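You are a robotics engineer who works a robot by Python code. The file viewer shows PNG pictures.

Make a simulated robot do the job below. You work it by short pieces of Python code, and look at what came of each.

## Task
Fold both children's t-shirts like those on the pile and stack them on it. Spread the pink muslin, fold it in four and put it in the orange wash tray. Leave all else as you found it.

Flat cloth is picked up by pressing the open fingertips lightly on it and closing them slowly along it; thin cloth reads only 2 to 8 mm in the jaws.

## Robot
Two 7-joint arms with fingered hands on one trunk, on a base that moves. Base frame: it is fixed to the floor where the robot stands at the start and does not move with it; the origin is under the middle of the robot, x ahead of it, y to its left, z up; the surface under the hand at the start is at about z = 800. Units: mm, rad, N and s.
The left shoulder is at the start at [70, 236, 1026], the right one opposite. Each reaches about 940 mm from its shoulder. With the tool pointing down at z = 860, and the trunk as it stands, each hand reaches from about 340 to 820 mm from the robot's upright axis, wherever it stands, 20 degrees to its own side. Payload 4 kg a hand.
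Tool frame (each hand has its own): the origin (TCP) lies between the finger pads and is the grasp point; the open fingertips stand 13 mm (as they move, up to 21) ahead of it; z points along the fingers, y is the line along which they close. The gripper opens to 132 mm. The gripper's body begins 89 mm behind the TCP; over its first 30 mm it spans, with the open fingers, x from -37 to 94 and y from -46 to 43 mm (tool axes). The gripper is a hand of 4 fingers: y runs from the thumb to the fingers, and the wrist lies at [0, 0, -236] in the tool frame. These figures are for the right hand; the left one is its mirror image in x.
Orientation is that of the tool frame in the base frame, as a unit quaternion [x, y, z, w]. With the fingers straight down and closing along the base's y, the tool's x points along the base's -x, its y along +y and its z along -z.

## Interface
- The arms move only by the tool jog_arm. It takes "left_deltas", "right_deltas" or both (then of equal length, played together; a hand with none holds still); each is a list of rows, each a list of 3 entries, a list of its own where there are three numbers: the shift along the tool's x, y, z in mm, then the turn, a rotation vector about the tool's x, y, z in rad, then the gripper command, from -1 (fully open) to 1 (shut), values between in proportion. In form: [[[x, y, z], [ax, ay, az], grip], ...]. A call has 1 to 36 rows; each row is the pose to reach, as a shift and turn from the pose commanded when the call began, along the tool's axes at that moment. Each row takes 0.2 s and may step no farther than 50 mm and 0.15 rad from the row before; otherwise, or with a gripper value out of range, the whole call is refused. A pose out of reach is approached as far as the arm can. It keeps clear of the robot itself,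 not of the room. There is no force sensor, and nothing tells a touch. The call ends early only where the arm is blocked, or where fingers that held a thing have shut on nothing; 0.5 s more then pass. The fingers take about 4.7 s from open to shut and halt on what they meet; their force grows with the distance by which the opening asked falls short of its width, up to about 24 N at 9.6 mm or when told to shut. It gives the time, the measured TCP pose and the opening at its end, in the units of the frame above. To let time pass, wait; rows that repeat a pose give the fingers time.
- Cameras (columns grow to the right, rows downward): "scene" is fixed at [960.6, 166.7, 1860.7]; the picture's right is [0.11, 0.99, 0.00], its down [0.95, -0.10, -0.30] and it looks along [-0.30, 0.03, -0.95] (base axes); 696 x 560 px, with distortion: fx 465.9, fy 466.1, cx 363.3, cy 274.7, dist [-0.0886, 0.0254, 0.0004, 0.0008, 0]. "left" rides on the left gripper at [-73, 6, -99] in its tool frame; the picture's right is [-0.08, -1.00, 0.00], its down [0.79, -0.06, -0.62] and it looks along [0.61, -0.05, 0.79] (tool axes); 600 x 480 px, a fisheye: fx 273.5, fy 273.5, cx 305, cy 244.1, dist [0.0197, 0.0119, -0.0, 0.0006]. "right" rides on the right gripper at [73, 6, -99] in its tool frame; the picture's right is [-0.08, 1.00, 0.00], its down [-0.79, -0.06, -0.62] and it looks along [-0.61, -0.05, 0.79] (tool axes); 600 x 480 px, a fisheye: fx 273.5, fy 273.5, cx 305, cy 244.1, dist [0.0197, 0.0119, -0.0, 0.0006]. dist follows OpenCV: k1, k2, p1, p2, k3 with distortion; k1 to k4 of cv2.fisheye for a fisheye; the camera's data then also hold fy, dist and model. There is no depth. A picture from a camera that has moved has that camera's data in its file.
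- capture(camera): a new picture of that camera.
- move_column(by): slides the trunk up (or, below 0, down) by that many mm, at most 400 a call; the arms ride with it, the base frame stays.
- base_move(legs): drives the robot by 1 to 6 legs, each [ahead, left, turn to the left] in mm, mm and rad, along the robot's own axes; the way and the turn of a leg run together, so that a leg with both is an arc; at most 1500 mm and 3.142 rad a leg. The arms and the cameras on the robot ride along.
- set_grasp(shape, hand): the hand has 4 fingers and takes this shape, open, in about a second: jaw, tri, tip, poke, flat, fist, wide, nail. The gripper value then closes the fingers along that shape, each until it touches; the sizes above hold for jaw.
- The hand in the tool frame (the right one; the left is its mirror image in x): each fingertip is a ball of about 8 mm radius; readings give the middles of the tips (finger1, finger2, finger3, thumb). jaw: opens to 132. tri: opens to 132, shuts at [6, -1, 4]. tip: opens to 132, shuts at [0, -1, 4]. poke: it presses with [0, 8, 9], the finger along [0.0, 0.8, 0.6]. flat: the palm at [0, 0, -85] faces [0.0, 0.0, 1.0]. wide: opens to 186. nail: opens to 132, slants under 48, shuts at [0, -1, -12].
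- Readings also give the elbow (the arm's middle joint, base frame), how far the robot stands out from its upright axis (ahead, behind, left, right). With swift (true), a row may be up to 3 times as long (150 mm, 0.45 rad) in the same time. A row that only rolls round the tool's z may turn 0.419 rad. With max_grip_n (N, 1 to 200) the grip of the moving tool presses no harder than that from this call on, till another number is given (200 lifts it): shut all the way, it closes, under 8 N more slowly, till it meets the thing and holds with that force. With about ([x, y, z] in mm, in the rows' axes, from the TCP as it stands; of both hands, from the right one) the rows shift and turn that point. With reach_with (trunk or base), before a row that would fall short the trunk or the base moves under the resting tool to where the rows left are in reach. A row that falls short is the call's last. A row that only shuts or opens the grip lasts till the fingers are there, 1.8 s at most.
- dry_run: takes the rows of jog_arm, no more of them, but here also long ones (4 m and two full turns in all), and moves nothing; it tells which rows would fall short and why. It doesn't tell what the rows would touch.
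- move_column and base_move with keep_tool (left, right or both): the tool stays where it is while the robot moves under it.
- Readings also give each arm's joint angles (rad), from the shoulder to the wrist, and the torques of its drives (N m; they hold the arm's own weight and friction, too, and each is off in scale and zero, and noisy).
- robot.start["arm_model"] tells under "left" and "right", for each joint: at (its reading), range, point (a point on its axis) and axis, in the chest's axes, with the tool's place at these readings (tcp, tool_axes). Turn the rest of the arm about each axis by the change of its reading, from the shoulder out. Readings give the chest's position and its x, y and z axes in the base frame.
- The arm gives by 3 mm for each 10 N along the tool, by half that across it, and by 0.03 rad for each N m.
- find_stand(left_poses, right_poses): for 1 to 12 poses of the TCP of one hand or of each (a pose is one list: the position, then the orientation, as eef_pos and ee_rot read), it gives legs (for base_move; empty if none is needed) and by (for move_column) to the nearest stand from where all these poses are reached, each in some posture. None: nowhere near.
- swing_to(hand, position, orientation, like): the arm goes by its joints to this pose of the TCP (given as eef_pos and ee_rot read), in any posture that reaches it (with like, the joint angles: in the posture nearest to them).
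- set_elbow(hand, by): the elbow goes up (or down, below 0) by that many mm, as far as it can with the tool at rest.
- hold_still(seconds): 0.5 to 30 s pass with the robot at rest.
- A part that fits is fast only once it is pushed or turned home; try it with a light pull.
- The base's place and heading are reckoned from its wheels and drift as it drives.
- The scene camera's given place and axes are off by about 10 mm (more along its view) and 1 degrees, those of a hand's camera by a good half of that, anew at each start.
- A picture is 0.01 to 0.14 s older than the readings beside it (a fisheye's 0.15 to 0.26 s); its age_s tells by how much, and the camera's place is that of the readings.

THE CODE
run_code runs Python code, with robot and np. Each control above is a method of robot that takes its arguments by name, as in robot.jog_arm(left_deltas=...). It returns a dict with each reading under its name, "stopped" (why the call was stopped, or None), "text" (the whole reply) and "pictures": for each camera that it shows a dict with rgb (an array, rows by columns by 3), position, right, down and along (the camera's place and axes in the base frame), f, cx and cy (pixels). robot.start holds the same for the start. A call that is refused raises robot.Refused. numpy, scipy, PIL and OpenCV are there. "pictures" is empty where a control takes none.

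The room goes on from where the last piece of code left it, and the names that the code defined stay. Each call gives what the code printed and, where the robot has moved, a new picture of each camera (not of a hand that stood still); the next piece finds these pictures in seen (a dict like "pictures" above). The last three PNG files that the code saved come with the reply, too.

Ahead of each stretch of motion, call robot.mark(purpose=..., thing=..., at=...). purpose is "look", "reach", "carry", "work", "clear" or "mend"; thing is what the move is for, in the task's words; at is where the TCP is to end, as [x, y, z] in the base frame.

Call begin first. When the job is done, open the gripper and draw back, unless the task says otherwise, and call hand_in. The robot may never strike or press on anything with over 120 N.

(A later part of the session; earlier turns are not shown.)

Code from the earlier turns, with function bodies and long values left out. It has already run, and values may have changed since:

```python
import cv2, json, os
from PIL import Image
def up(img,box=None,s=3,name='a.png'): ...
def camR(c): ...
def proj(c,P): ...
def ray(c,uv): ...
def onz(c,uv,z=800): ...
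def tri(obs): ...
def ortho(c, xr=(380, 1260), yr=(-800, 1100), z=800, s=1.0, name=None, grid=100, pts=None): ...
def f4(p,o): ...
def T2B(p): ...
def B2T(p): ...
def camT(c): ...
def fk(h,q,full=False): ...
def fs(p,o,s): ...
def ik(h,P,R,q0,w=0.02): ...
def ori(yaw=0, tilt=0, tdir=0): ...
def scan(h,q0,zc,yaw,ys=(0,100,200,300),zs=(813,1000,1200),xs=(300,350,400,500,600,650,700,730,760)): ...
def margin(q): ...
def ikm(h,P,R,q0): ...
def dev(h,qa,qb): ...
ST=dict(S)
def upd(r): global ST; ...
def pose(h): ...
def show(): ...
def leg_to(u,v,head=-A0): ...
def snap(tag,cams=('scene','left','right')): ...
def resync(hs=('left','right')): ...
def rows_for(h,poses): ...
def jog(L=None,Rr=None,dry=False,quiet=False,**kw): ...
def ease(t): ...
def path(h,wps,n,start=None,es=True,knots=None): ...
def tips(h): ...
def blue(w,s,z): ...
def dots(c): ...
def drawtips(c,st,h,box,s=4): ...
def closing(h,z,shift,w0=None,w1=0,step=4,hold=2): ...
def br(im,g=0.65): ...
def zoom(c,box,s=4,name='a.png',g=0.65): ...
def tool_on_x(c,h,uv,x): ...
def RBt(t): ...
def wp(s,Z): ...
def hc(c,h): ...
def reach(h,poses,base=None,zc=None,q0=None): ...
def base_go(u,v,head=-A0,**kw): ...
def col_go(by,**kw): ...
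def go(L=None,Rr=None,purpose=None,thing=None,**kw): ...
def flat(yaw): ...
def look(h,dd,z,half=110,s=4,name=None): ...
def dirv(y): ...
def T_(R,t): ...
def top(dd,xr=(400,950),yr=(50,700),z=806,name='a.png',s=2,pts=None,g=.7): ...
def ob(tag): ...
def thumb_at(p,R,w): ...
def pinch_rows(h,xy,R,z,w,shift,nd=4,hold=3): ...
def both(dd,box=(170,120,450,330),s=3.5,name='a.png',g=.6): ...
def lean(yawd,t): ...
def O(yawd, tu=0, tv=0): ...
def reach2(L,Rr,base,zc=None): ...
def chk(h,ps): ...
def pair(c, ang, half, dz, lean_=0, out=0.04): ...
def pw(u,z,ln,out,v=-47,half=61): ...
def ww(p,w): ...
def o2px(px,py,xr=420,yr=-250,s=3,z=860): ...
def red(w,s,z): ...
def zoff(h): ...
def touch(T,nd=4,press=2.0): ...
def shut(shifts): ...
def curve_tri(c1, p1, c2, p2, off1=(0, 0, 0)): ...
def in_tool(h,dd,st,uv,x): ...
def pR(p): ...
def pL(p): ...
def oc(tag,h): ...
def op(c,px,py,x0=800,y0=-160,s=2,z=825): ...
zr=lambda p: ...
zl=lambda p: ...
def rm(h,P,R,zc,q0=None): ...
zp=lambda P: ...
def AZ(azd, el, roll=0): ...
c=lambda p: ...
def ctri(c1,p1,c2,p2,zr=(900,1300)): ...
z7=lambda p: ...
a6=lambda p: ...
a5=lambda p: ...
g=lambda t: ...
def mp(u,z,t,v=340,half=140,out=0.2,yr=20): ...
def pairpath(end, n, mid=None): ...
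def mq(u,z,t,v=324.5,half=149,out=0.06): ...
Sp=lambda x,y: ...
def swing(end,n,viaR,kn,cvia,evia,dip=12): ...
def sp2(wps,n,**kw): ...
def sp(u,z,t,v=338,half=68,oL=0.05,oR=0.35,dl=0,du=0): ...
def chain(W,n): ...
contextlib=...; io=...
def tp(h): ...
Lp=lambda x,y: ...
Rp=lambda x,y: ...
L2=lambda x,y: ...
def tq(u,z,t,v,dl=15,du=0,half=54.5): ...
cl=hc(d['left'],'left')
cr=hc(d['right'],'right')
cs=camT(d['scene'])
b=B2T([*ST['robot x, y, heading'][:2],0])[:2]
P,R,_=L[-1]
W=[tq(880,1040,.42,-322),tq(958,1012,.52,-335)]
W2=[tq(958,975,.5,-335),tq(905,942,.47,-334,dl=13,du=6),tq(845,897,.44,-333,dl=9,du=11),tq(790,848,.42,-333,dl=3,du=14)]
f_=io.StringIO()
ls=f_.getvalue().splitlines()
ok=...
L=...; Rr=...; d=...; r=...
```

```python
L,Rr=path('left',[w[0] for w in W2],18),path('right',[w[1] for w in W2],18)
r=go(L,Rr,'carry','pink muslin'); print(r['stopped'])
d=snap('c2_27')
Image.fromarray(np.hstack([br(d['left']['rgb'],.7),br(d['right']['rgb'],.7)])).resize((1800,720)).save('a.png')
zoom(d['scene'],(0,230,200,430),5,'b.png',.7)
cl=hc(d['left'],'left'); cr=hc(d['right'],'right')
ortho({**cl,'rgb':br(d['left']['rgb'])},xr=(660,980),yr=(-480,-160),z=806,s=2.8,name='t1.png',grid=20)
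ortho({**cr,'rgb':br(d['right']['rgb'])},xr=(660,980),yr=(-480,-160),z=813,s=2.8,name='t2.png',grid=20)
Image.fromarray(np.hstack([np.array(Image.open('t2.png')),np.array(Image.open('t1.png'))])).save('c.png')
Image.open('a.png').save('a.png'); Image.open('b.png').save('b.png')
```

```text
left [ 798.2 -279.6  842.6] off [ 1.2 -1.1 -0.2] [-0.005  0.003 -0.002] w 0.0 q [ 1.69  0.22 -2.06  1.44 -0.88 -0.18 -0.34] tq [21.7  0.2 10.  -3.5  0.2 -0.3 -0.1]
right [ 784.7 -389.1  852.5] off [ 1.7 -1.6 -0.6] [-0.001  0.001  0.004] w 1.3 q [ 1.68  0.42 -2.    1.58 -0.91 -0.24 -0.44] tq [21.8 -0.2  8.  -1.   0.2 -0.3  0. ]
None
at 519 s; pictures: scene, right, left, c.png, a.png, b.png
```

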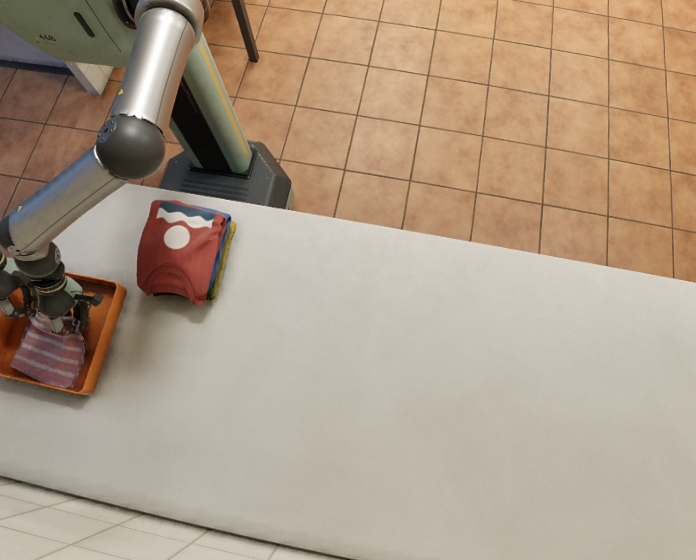

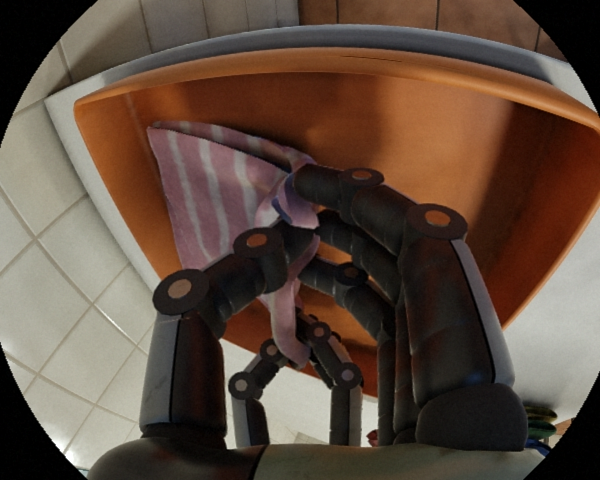

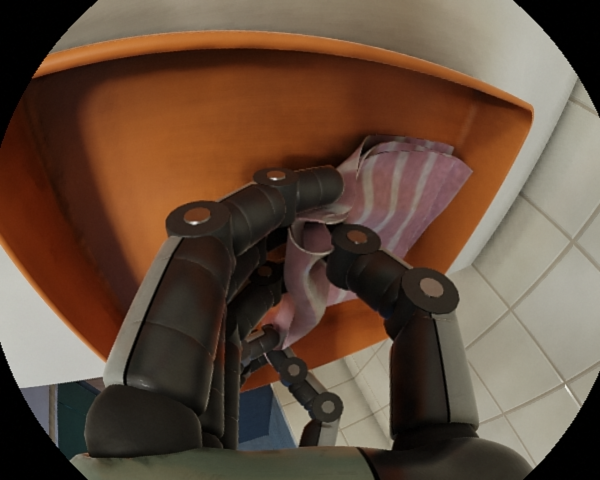

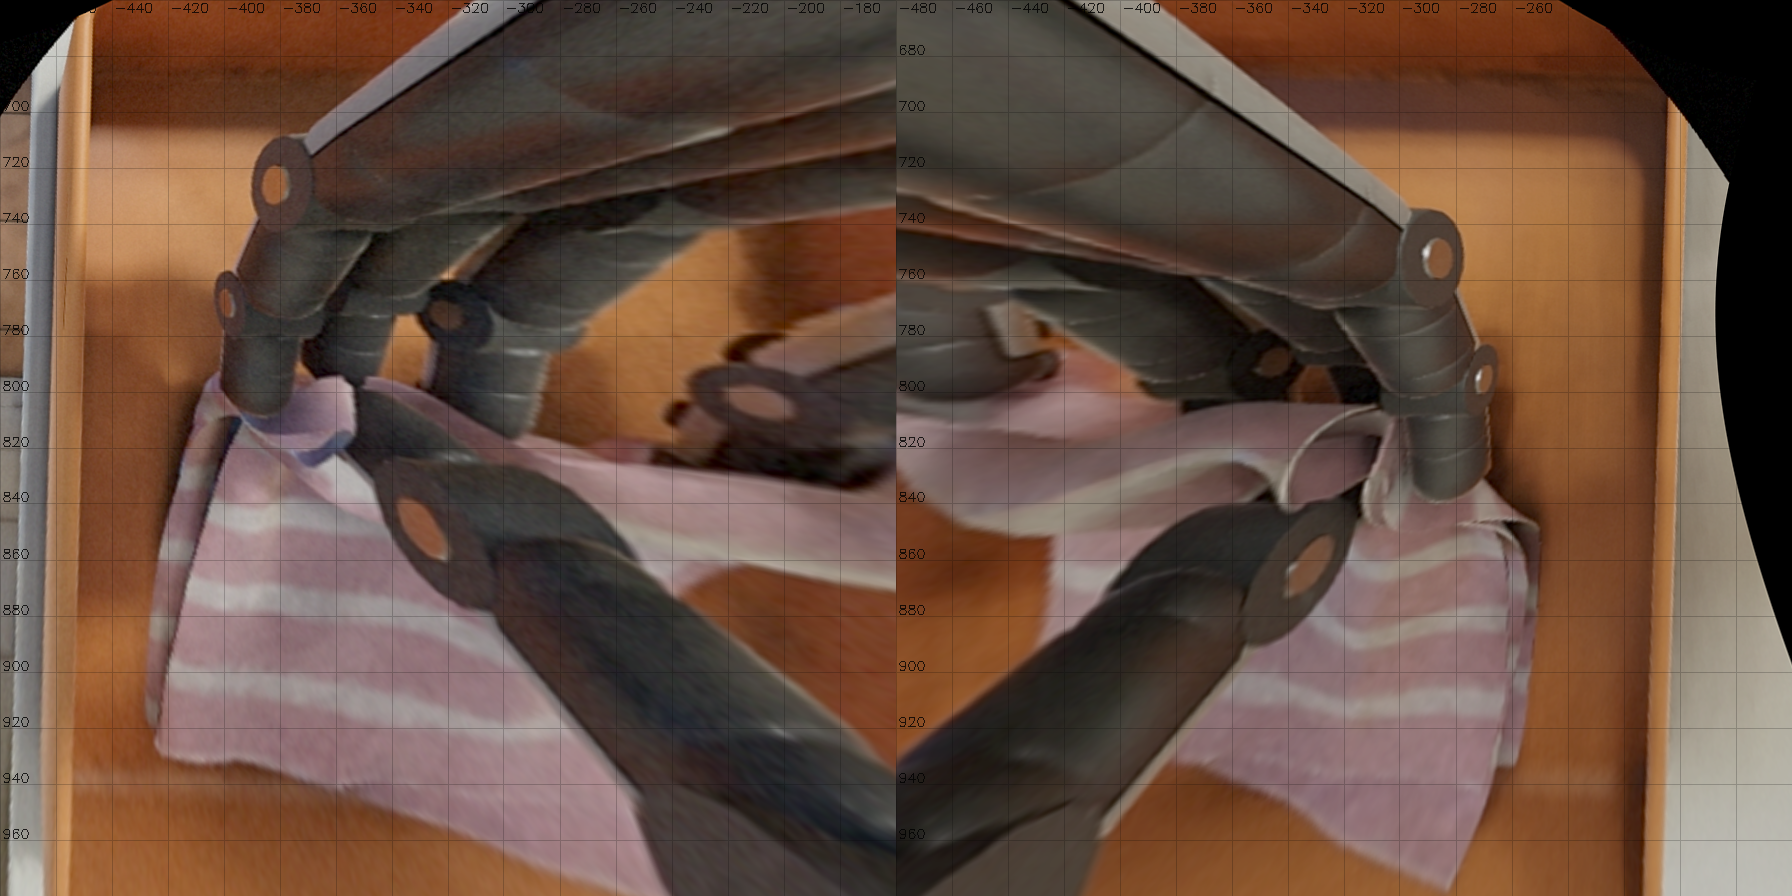

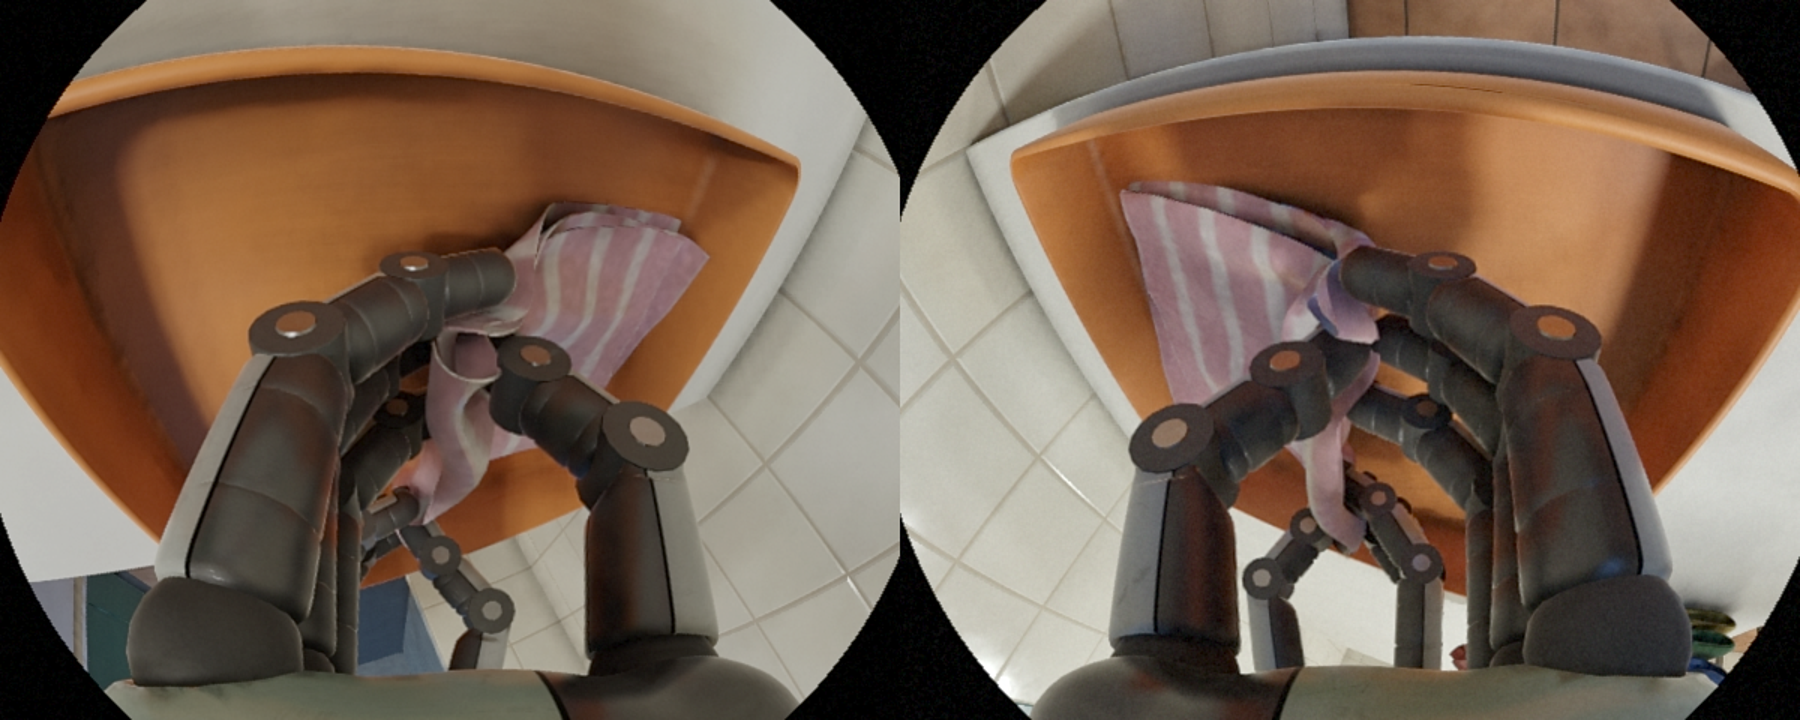

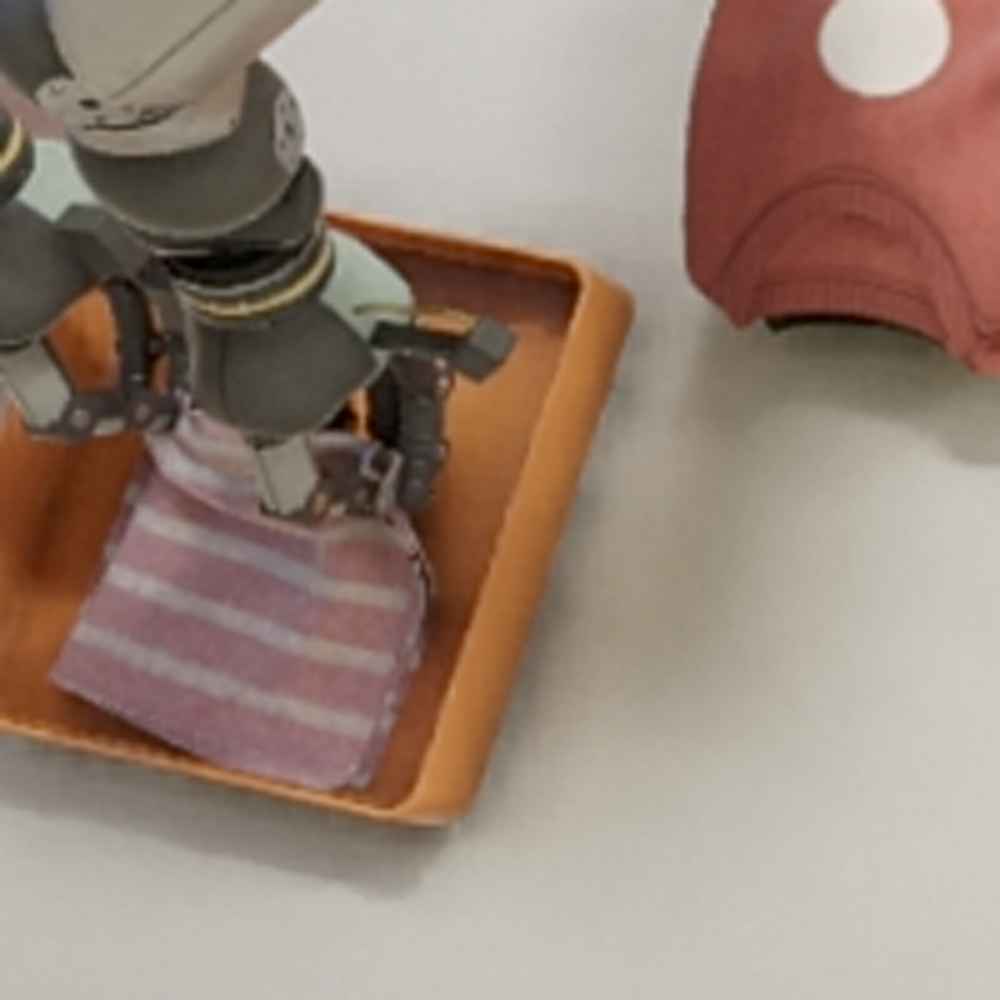

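```python
E=tq(771,834,.5,-332,dl=0,du=2,half=55.5)
ps={}
for h,e in zip(('left','right'),E):
    P,R,_=e; p=path(h,[e],5); y=R[:,1]
    for w in (5,11,17,22): p.append((P-y*w/2*np.array([0.5,1,1]),R,w))
    Q=p[-1][0]
    p+=path(h,[(Q+[-16,0,3],R,24),(Q+[-29,0,20],R,26),(Q+[-36,0,62],R,30)],9,start=p[-1],knots=[0,.28,.58,1])
    ps[h]=p
    rim=np.array([688,853. if h=='right' else 846.])
    print(h,[round(min(np.linalg.norm((P+R@np.array([0,yy+w*k,zz]))[[0,2]]-rim)-rr for yy,zz,k,rr in ((42,-43,.3,11),(29,-15,.42,10),(39,-70,.2,11))),0) for P,R,w in p])
reach2(ps['left'][3::4],ps['right'][3::4],b)
jog(ps['left'],ps['right'],dry=True);
```

```text
left [np.float64(41.0), np.float64(34.0), np.float64(26.0), np.float64(19.0), np.float64(16.0), np.float64(15.0), np.float64(15.0), np.float64(15.0), np.float64(15.0), np.float64(11.0), np.float64(5.0), np.float64(0.0), np.float64(2.0), np.float64(8.0), np.float64(10.0), np.float64(19.0), np.float64(29.0), np.float64(36.0)]
right [np.float64(31.0), np.float64(26.0), np.float64(20.0), np.float64(16.0), np.float64(14.0), np.float64(13.0), np.float64(13.0), np.float64(13.0), np.float64(13.0), np.float64(9.0), np.float64(4.0), np.float64(-1.0), np.float64(2.0), np.float64(6.0), np.float64(9.0), np.float64(18.0), np.float64(28.0), np.float64(36.0)]
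 left e0.0 m0.43 j7 -0.5 right e0.0 m0.45 j7 -0.6 gap 124.0
 left e0.0 m0.43 j7 -0.5 right e0.0 m0.45 j7 -0.6 gap 124.0
 left e0.0 m0.42 j7 -0.4 right e0.0 m0.44 j7 -0.5 gap 124.0
 left e0.0 m0.41 j7 -0.2 right e0.0 m0.41 j7 -0.3 gap 124.0
every row is in reach
left fingertips at the last pose, as now bent (base frame): [[644.0, -456.0, 895.0], [627.0, -476.0, 885.0], [626.0, -498.0, 895.0], [639.0, -478.0, 896.0]]
right fingertips at the last pose, as now bent (base frame): [[591.0, -605.0, 896.0], [593.0, -581.0, 894.0], [604.0, -561.0, 904.0], [604.0, -585.0, 906.0]]
at 519 s; pictures: scene
```

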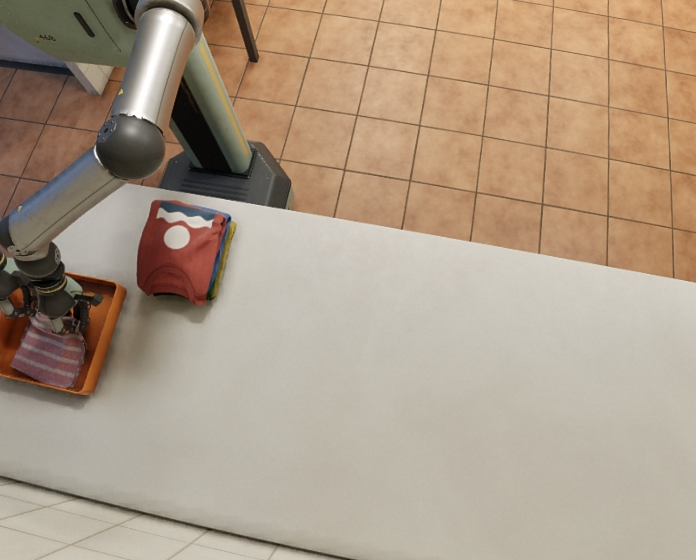

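```python
E=tq(773,834,.42,-332,dl=0,du=2,half=55.5)
ps={}; cl_=[]
for h,e in zip(('left','right'),E):
    P,R,_=e; p=path(h,[e],5); y=R[:,1]
    for w in (5,11,17,22): p.append((P-y*w/2*np.array([0.5,1,1]),R,w))
    Q=p[-1][0]
    p+=path(h,[(Q+[-13,0,5],R,23),(Q+[-26,0,22],R,25),(Q+[-38,0,66],R,30)],9,start=p[-1],knots=[0,.26,.56,1])
    ps[h]=p
    rim=np.array([688,853. if h=='right' else 846.])
    cl_.append(min(min(np.linalg.norm((P+R@np.array([0,yy+w*k,zz]))[[0,2]]-rim)-rr for yy,zz,k,rr in ((42,-43,.3,11),(29,-15,.42,10),(39,-70,.2,11))) for P,R,w in p))
print(cl_); assert min(cl_)>6
r=go(ps['left'],ps['right'],'clear','pink muslin'); print(r['stopped'])
d=snap('c2_28')
Image.fromarray(np.hstack([br(d['left']['rgb'],.7),br(d['right']['rgb'],.7)])).resize((1800,720)).save('a.png')
zoom(d['scene'],(0,230,200,430),5,'b.png',.7)
```

```text
[np.float64(9.06886948543998), np.float64(7.880954605858008)]
left [ 742.1 -277.1  899.7] off [ 1.1 -0.9 -1.1] [-0.007  0.004  0.   ] w 28.1 q [ 1.82  0.3  -2.01  1.72 -1.   -0.21 -0.16] tq [19.4 -0.5 10.  -3.2  0.5 -0.3 -0.2]
right [ 740.  -389.8  907.2] off [ 1.  -2.  -0.9] [-0.    -0.001  0.007] w 29.0 q [ 1.8   0.48 -1.96  1.8  -1.03 -0.24 -0.3 ] tq [19.8 -1.3  8.9 -1.3  0.5 -0.2 -0. ]
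None
at 523 s; pictures: scene, right, left, a.png, b.png
```

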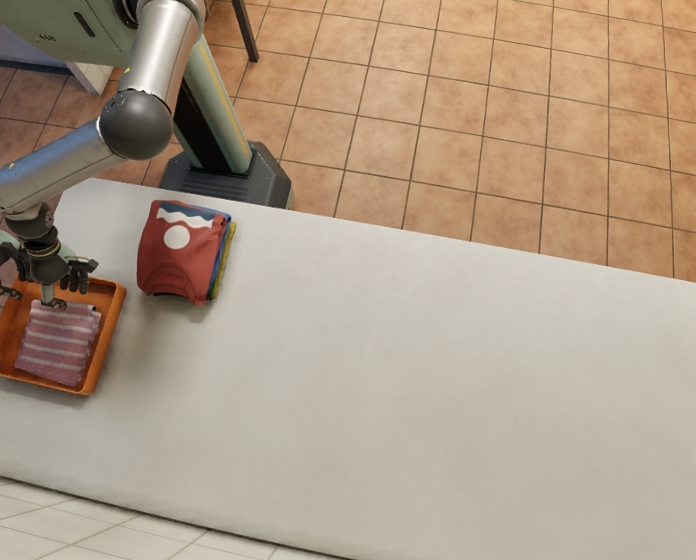

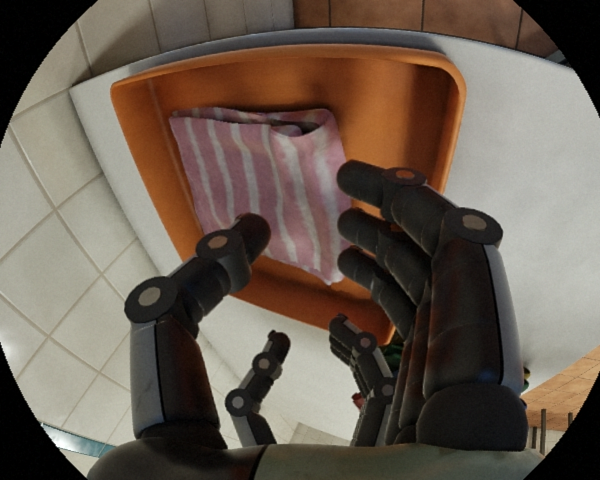

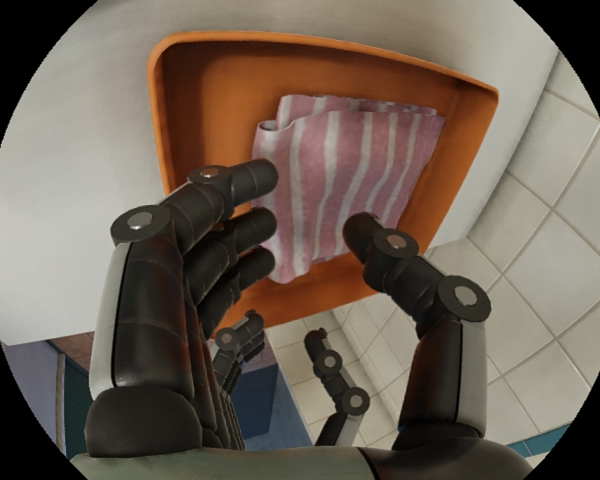

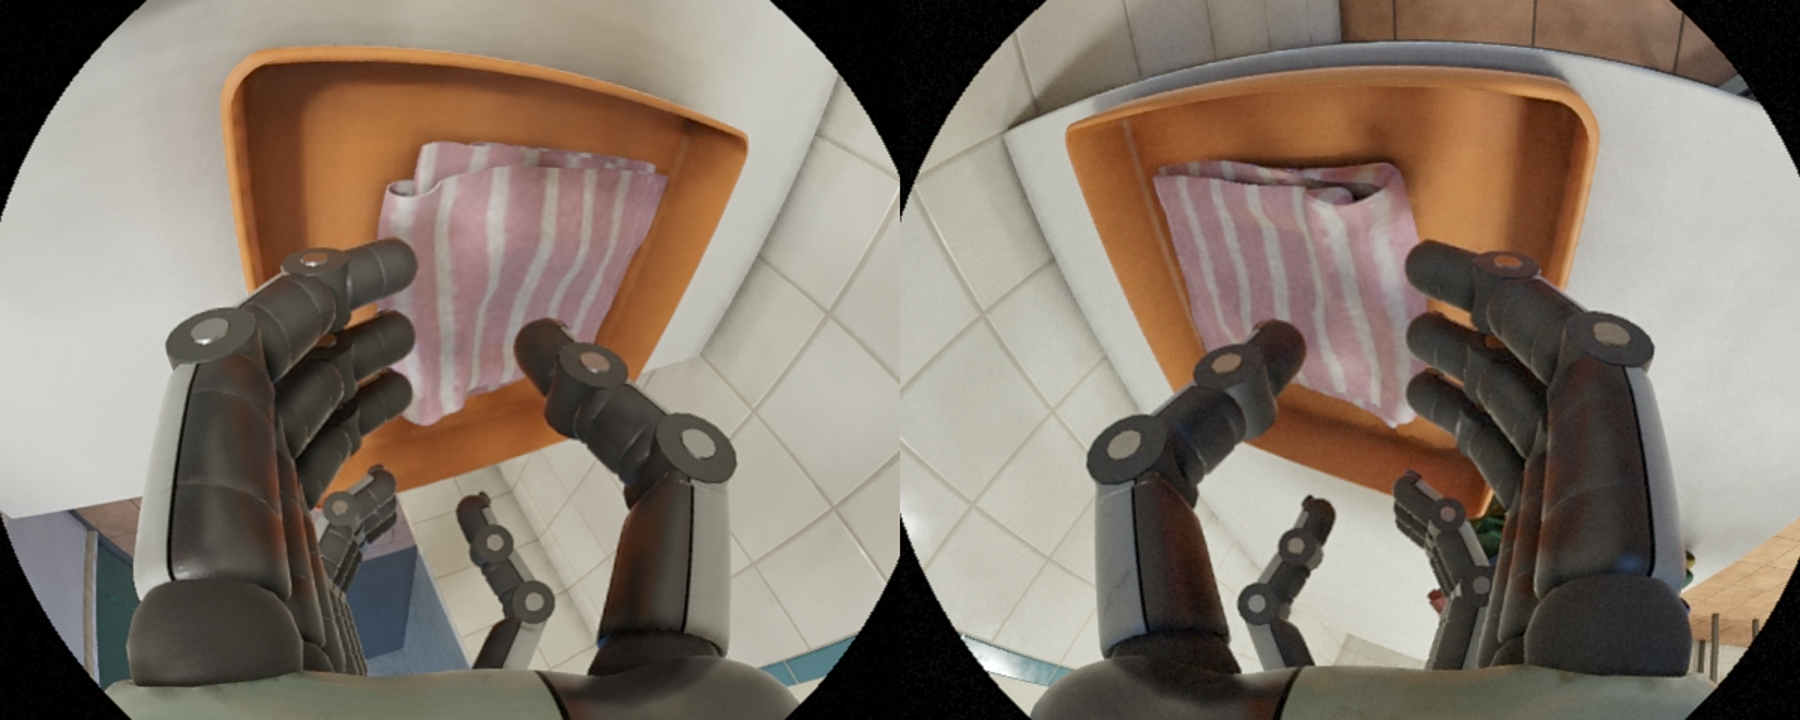

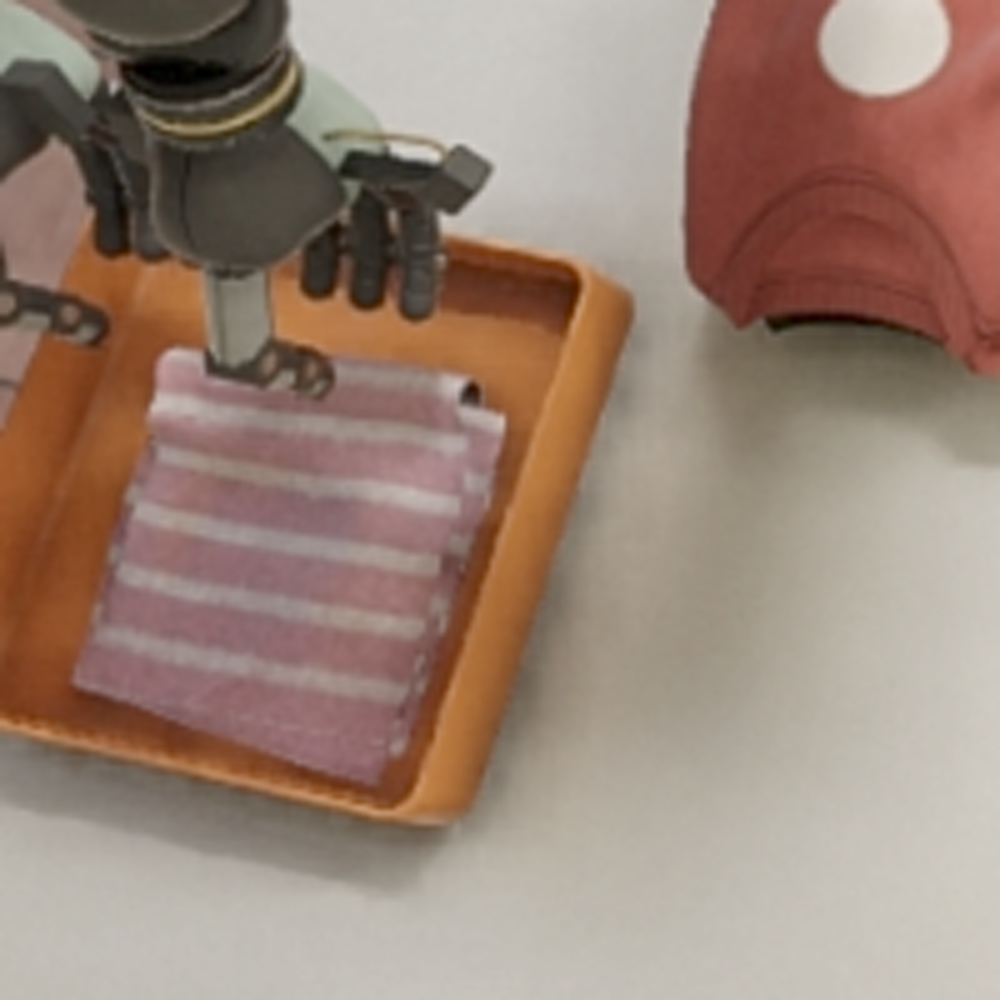

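```python
cl=hc(d['left'],'left'); cr=hc(d['right'],'right')
ortho({**cl,'rgb':br(d['left']['rgb'],.6)},xr=(680,960),yr=(-470,-190),z=807,s=3.2,name='t1.png',grid=20)
ortho({**cr,'rgb':br(d['right']['rgb'],.6)},xr=(680,960),yr=(-470,-190),z=814,s=3.2,name='t2.png',grid=20)
Image.fromarray(np.hstack([np.array(Image.open('t2.png')),np.array(Image.open('t1.png'))])).save('c.png')
A=cv2.resize(br(d['left']['rgb'][80:300,235:465],.55),None,fx=4,fy=4,interpolation=cv2.INTER_CUBIC); B=cv2.resize(br(d['right']['rgb'][80:300,145:375],.55),None,fx=4,fy=4,interpolation=cv2.INTER_CUBIC)
Image.fromarray(np.hstack([A,B])).save('a.png')
top(d,xr=(660,970),yr=(-450,-140),z=812,s=3.2,name='b.png',g=.6)
```

```text
at 523 s; pictures: c.png, a.png, b.png
```

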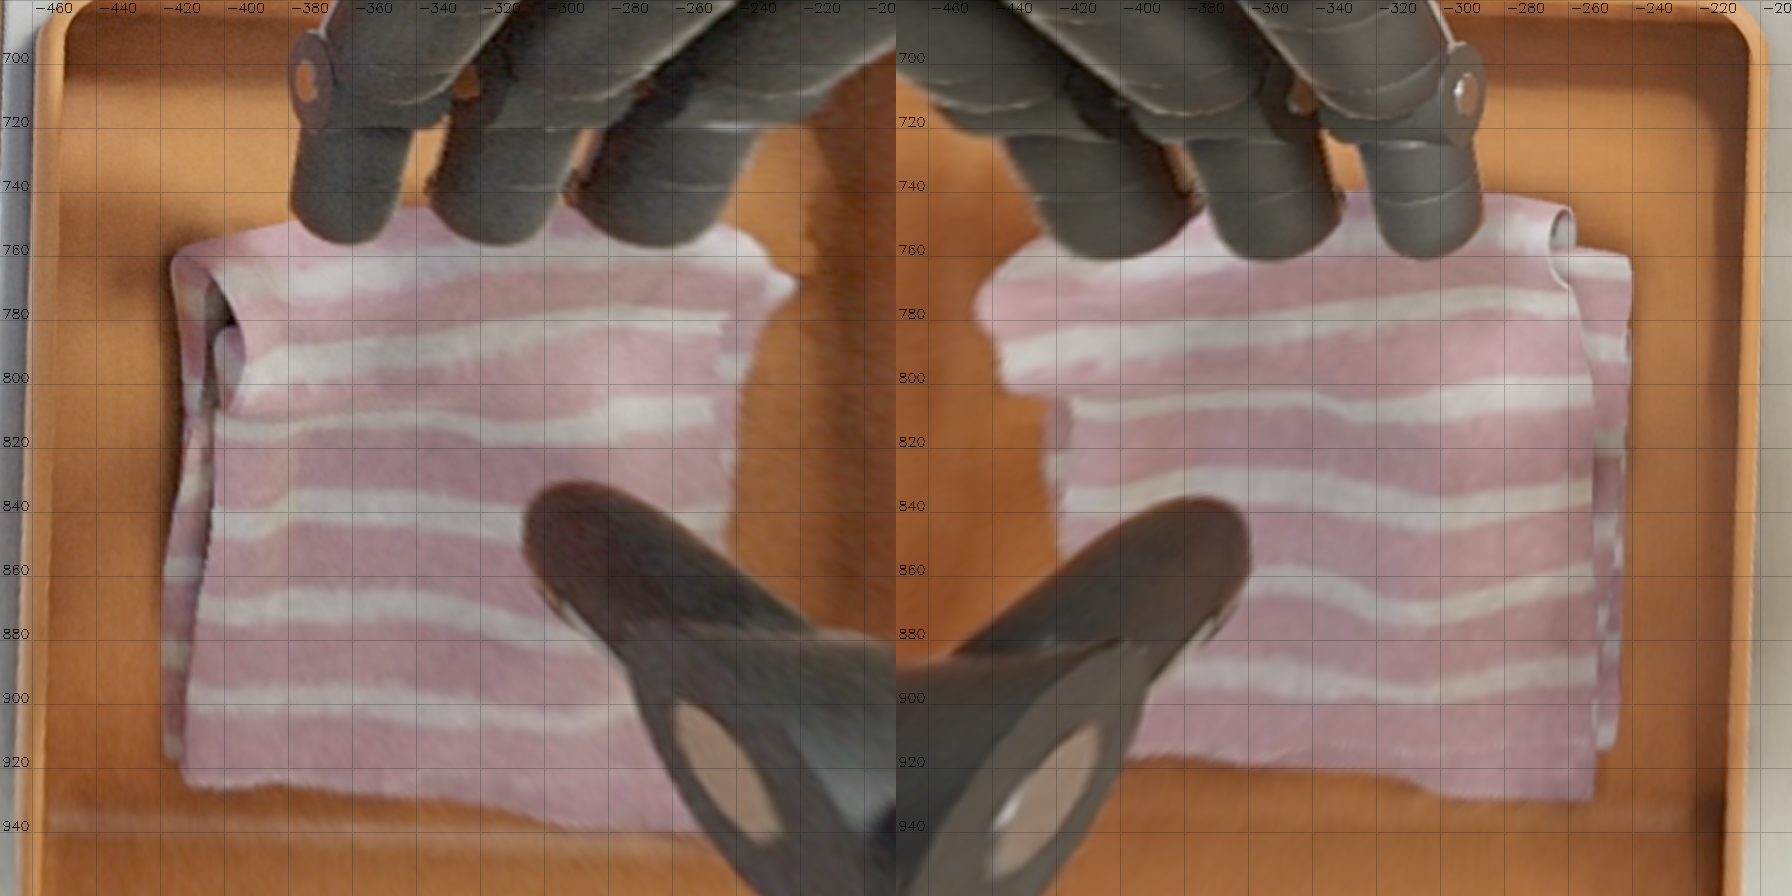

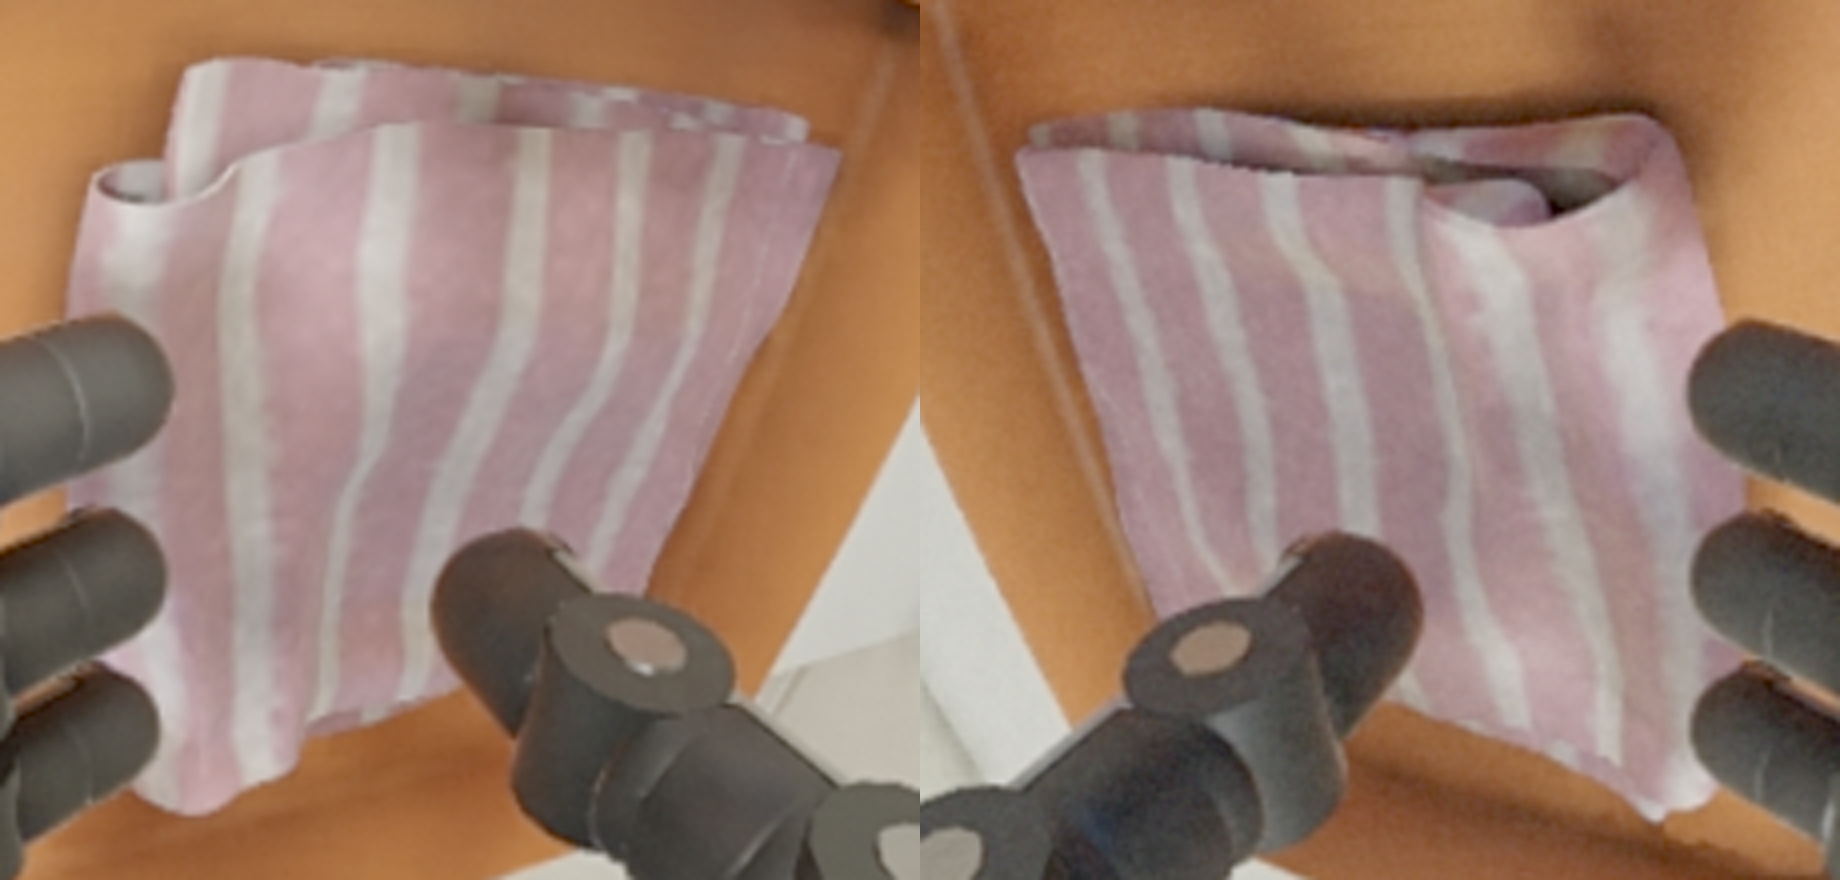

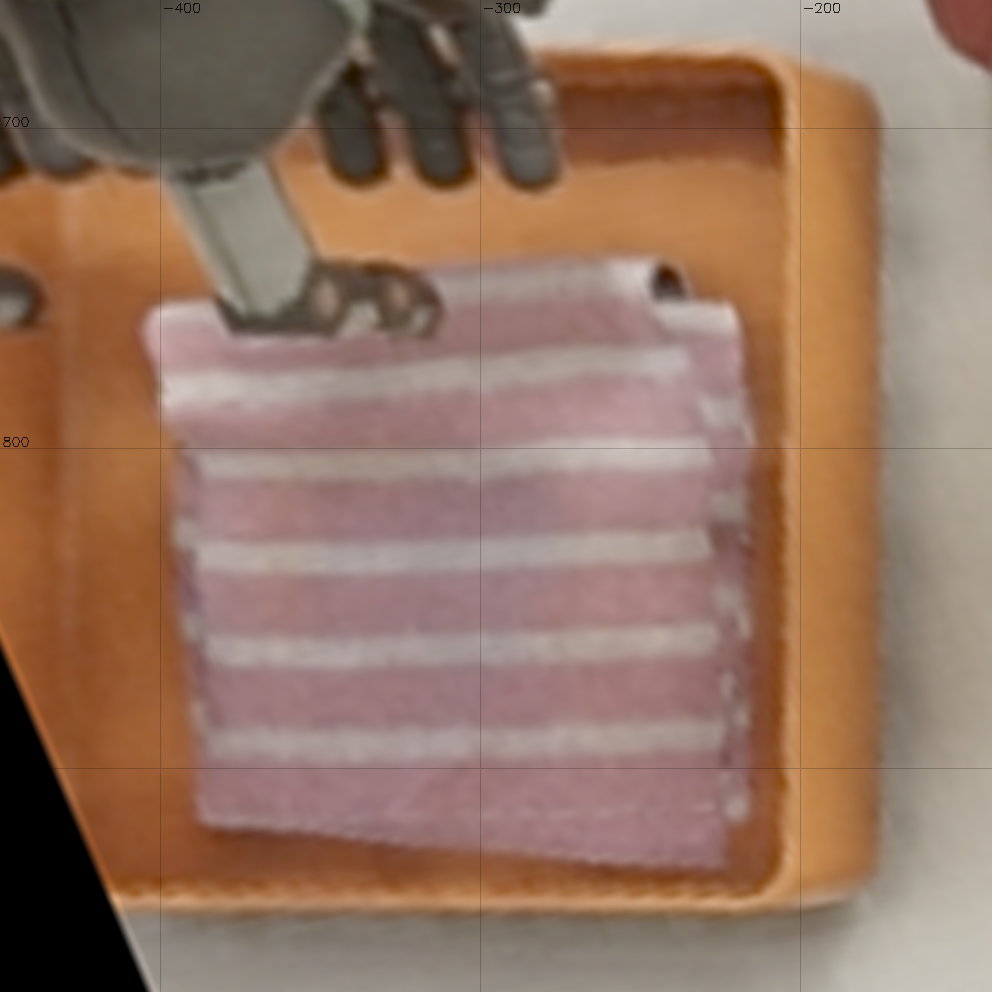

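```python
cl2={**cl,'position':cl['position']+np.array([0,0,7.3])}
Ap=lambda x,y:(235+x/4,80+y/4); Bp=lambda x,y:(145+(x-920)/4,80+y/4)
print('puff',ctri(cr,[Bp(1470,218),Bp(1530,226),Bp(1580,212),Bp(1630,180)],cl2,[Ap(305,745),Ap(295,770),Ap(250,790),Ap(200,815),Ap(165,810),Ap(130,785)],zr=(800,880)))
print('left loop',tri([(cl2,[Ap(130,205)]),(cr,[Bp(1690,803)])]))
print('far right',tri([(cr,[Bp(1015,152)]),({**camT(d['scene']),'position':camT(d['scene'])['position']+np.array([0,-25,0])},[(0+72/5,230+682/5)])]))
print('mid stripe',ctri(cl2,[Ap(535,135),Ap(395,125),Ap(630,130)],cr,[Bp(1658,820),Bp(1620,775),Bp(1525,728),Bp(1415,705)],zr=(790,860)))
```

```text
puff [[ 783.9 -405.2  838.2    0.2]
 [ 772.1 -405.4  840.2    0.1]
 [ 763.1 -408.5  840.4    0.1]
 [ 757.  -411.9  834.1    0. ]]
left loop (array([ 748.41151064, -259.22867113,  831.83961883]), [2.2, 2.2])
far right (array([ 918.52700173, -411.24337772,  815.59811967]), [2.8, 2.8])
mid stripe [[ 829.2 -252.6  820.     0.3]
 [ 799.  -251.7  818.3    0.1]
 [ 847.3 -248.6  826.    10.8]]
at 523 s; pictures: none, as the robot has not moved
```

```python
Rp_=O(180,-0.3,-0.06); ball=lambda p:(np.array(p,float)-Rp_@np.array([0,23,5]),Rp_,30)
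Rr=path('right',[ball((768,-389,858)),ball((771,-388,820))],8); Rr+=[Rr[-1]]*2
Rr+=path('right',[(Rr[-1][0]+[-4,-2,55],Rp_,42),(np.array([725,-420,985.]),O(180,-0.35,-0.1),90),(np.array([620,-460,1060.]),O(180,-0.35,-0.15),132)],20,start=Rr[-1],knots=[0,.22,.62,1])
L=path('left',[(np.array([725,-255,985.]),O(180,-0.4,0.12),65),(np.array([620,-185,1060.]),O(180,-0.35,0.15),132)],22); L+=[L[-1]]*8
reach2(L[1::3],Rr[1::3],b)
r=robot.dry_run(left_deltas=rows_for('left',L),right_deltas=rows_for('right',Rr)); print(r['text'][:60])
go(L[:10],Rr[:10],'work','pink muslin'); print(tp('right').round(1))
r=go(L[10:],Rr[10:],'clear','pink muslin'); print(r['stopped'])
d=snap('c2_29')
Image.fromarray(np.hstack([br(d['left']['rgb'],.7),br(d['right']['rgb'],.7)])).resize((1800,720)).save('a.png')
zoom(d['scene'],(0,170,260,420),4,'b.png',.7)
top(d,xr=(660,970),yr=(-450,-140),z=812,s=3.2,name='c.png',g=.6)
```

```text
left e0.0 m0.40 j7 -0.2 right e0.0 m0.40 j7 -0.4 gap 128.0
 left e0.0 m0.40 j7 -0.2 right e0.0 m0.39 j7 -0.5 gap 140.0
 left e0.0 m0.40 j7 -0.1 right e0.0 m0.39 j7 -0.6 gap 151.0
 left e0.0 m0.39 j7 -0.1 right e0.0 m0.39 j7 -0.6 gap 168.0
 left e0.0 m0.38 j7 -0.1 right e0.0 m0.39 j7 -0.5 gap 192.0
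 left e0.0 m0.36 j7 -0.0 right e0.0 m0.38 j7 -0.4 gap 223.0
 left e0.0 m0.33 j7 -0.0 right e0.0 m0.38 j7 -0.3 gap 255.0
 left e0.0 m0.29 j7 -0.0 right e0.0 m0.36 j7 -0.2 gap 272.0
 left e0.0 m0.29 j7 -0.0 right e0.0 m0.33 j7 -0.2 gap 280.0
 left e0.0 m0.29 j7 -0.0 right e0.0 m0.29 j7 -0.1 gap 290.0
every row is in reach
left fingertips at the last pose, as n
left [ 720.9 -249.7  994.8] off [ 1.3 -0.  -1. ] [-0.001  0.005 -0.005] w 68.6 q [ 2.    0.42 -1.92  1.85 -1.13 -0.05 -0.13] tq [18.3 -1.   9.9 -4.5  0.4 -0.2 -0.1]
right [ 793.1 -389.6  831.7] off [ 1.6 -1.1  0.1] [ 0.    -0.001  0.005] w 29.7 q [ 1.66  0.3  -2.03  1.38 -0.96 -0.08 -0.49] tq [20.8 -1.1  7.  -0.9  0.3  0.2 -0. ]
[[ 773.4 -412.7  818.7]
 [ 774.3 -390.   820.8]
 [ 773.1 -366.5  821.6]
 [ 817.7 -389.4  835.4]]
left [ 621.6 -185.3 1059.6] off [ 1.6 -0.3 -0.4] [-0.001  0.001 -0.004] w 131.3 q [ 2.18  0.7  -1.82  2.23 -1.24  0.11 -0.  ] tq [13.8 -3.4  9.3 -4.6  0.4 -0.3 -0.1]
right [ 620.9 -462.1 1059. ] off [ 0.9 -2.1 -1. ] [-0.002 -0.007  0.001] w 108.6 q [ 2.2   0.83 -1.85  2.26 -1.24  0.11 -0.13] tq [14.2 -4.1  7.4 -3.5  0.4 -0.2 -0.1]
None
at 531 s; pictures: scene, right, left, a.png, b.png, c.png
```

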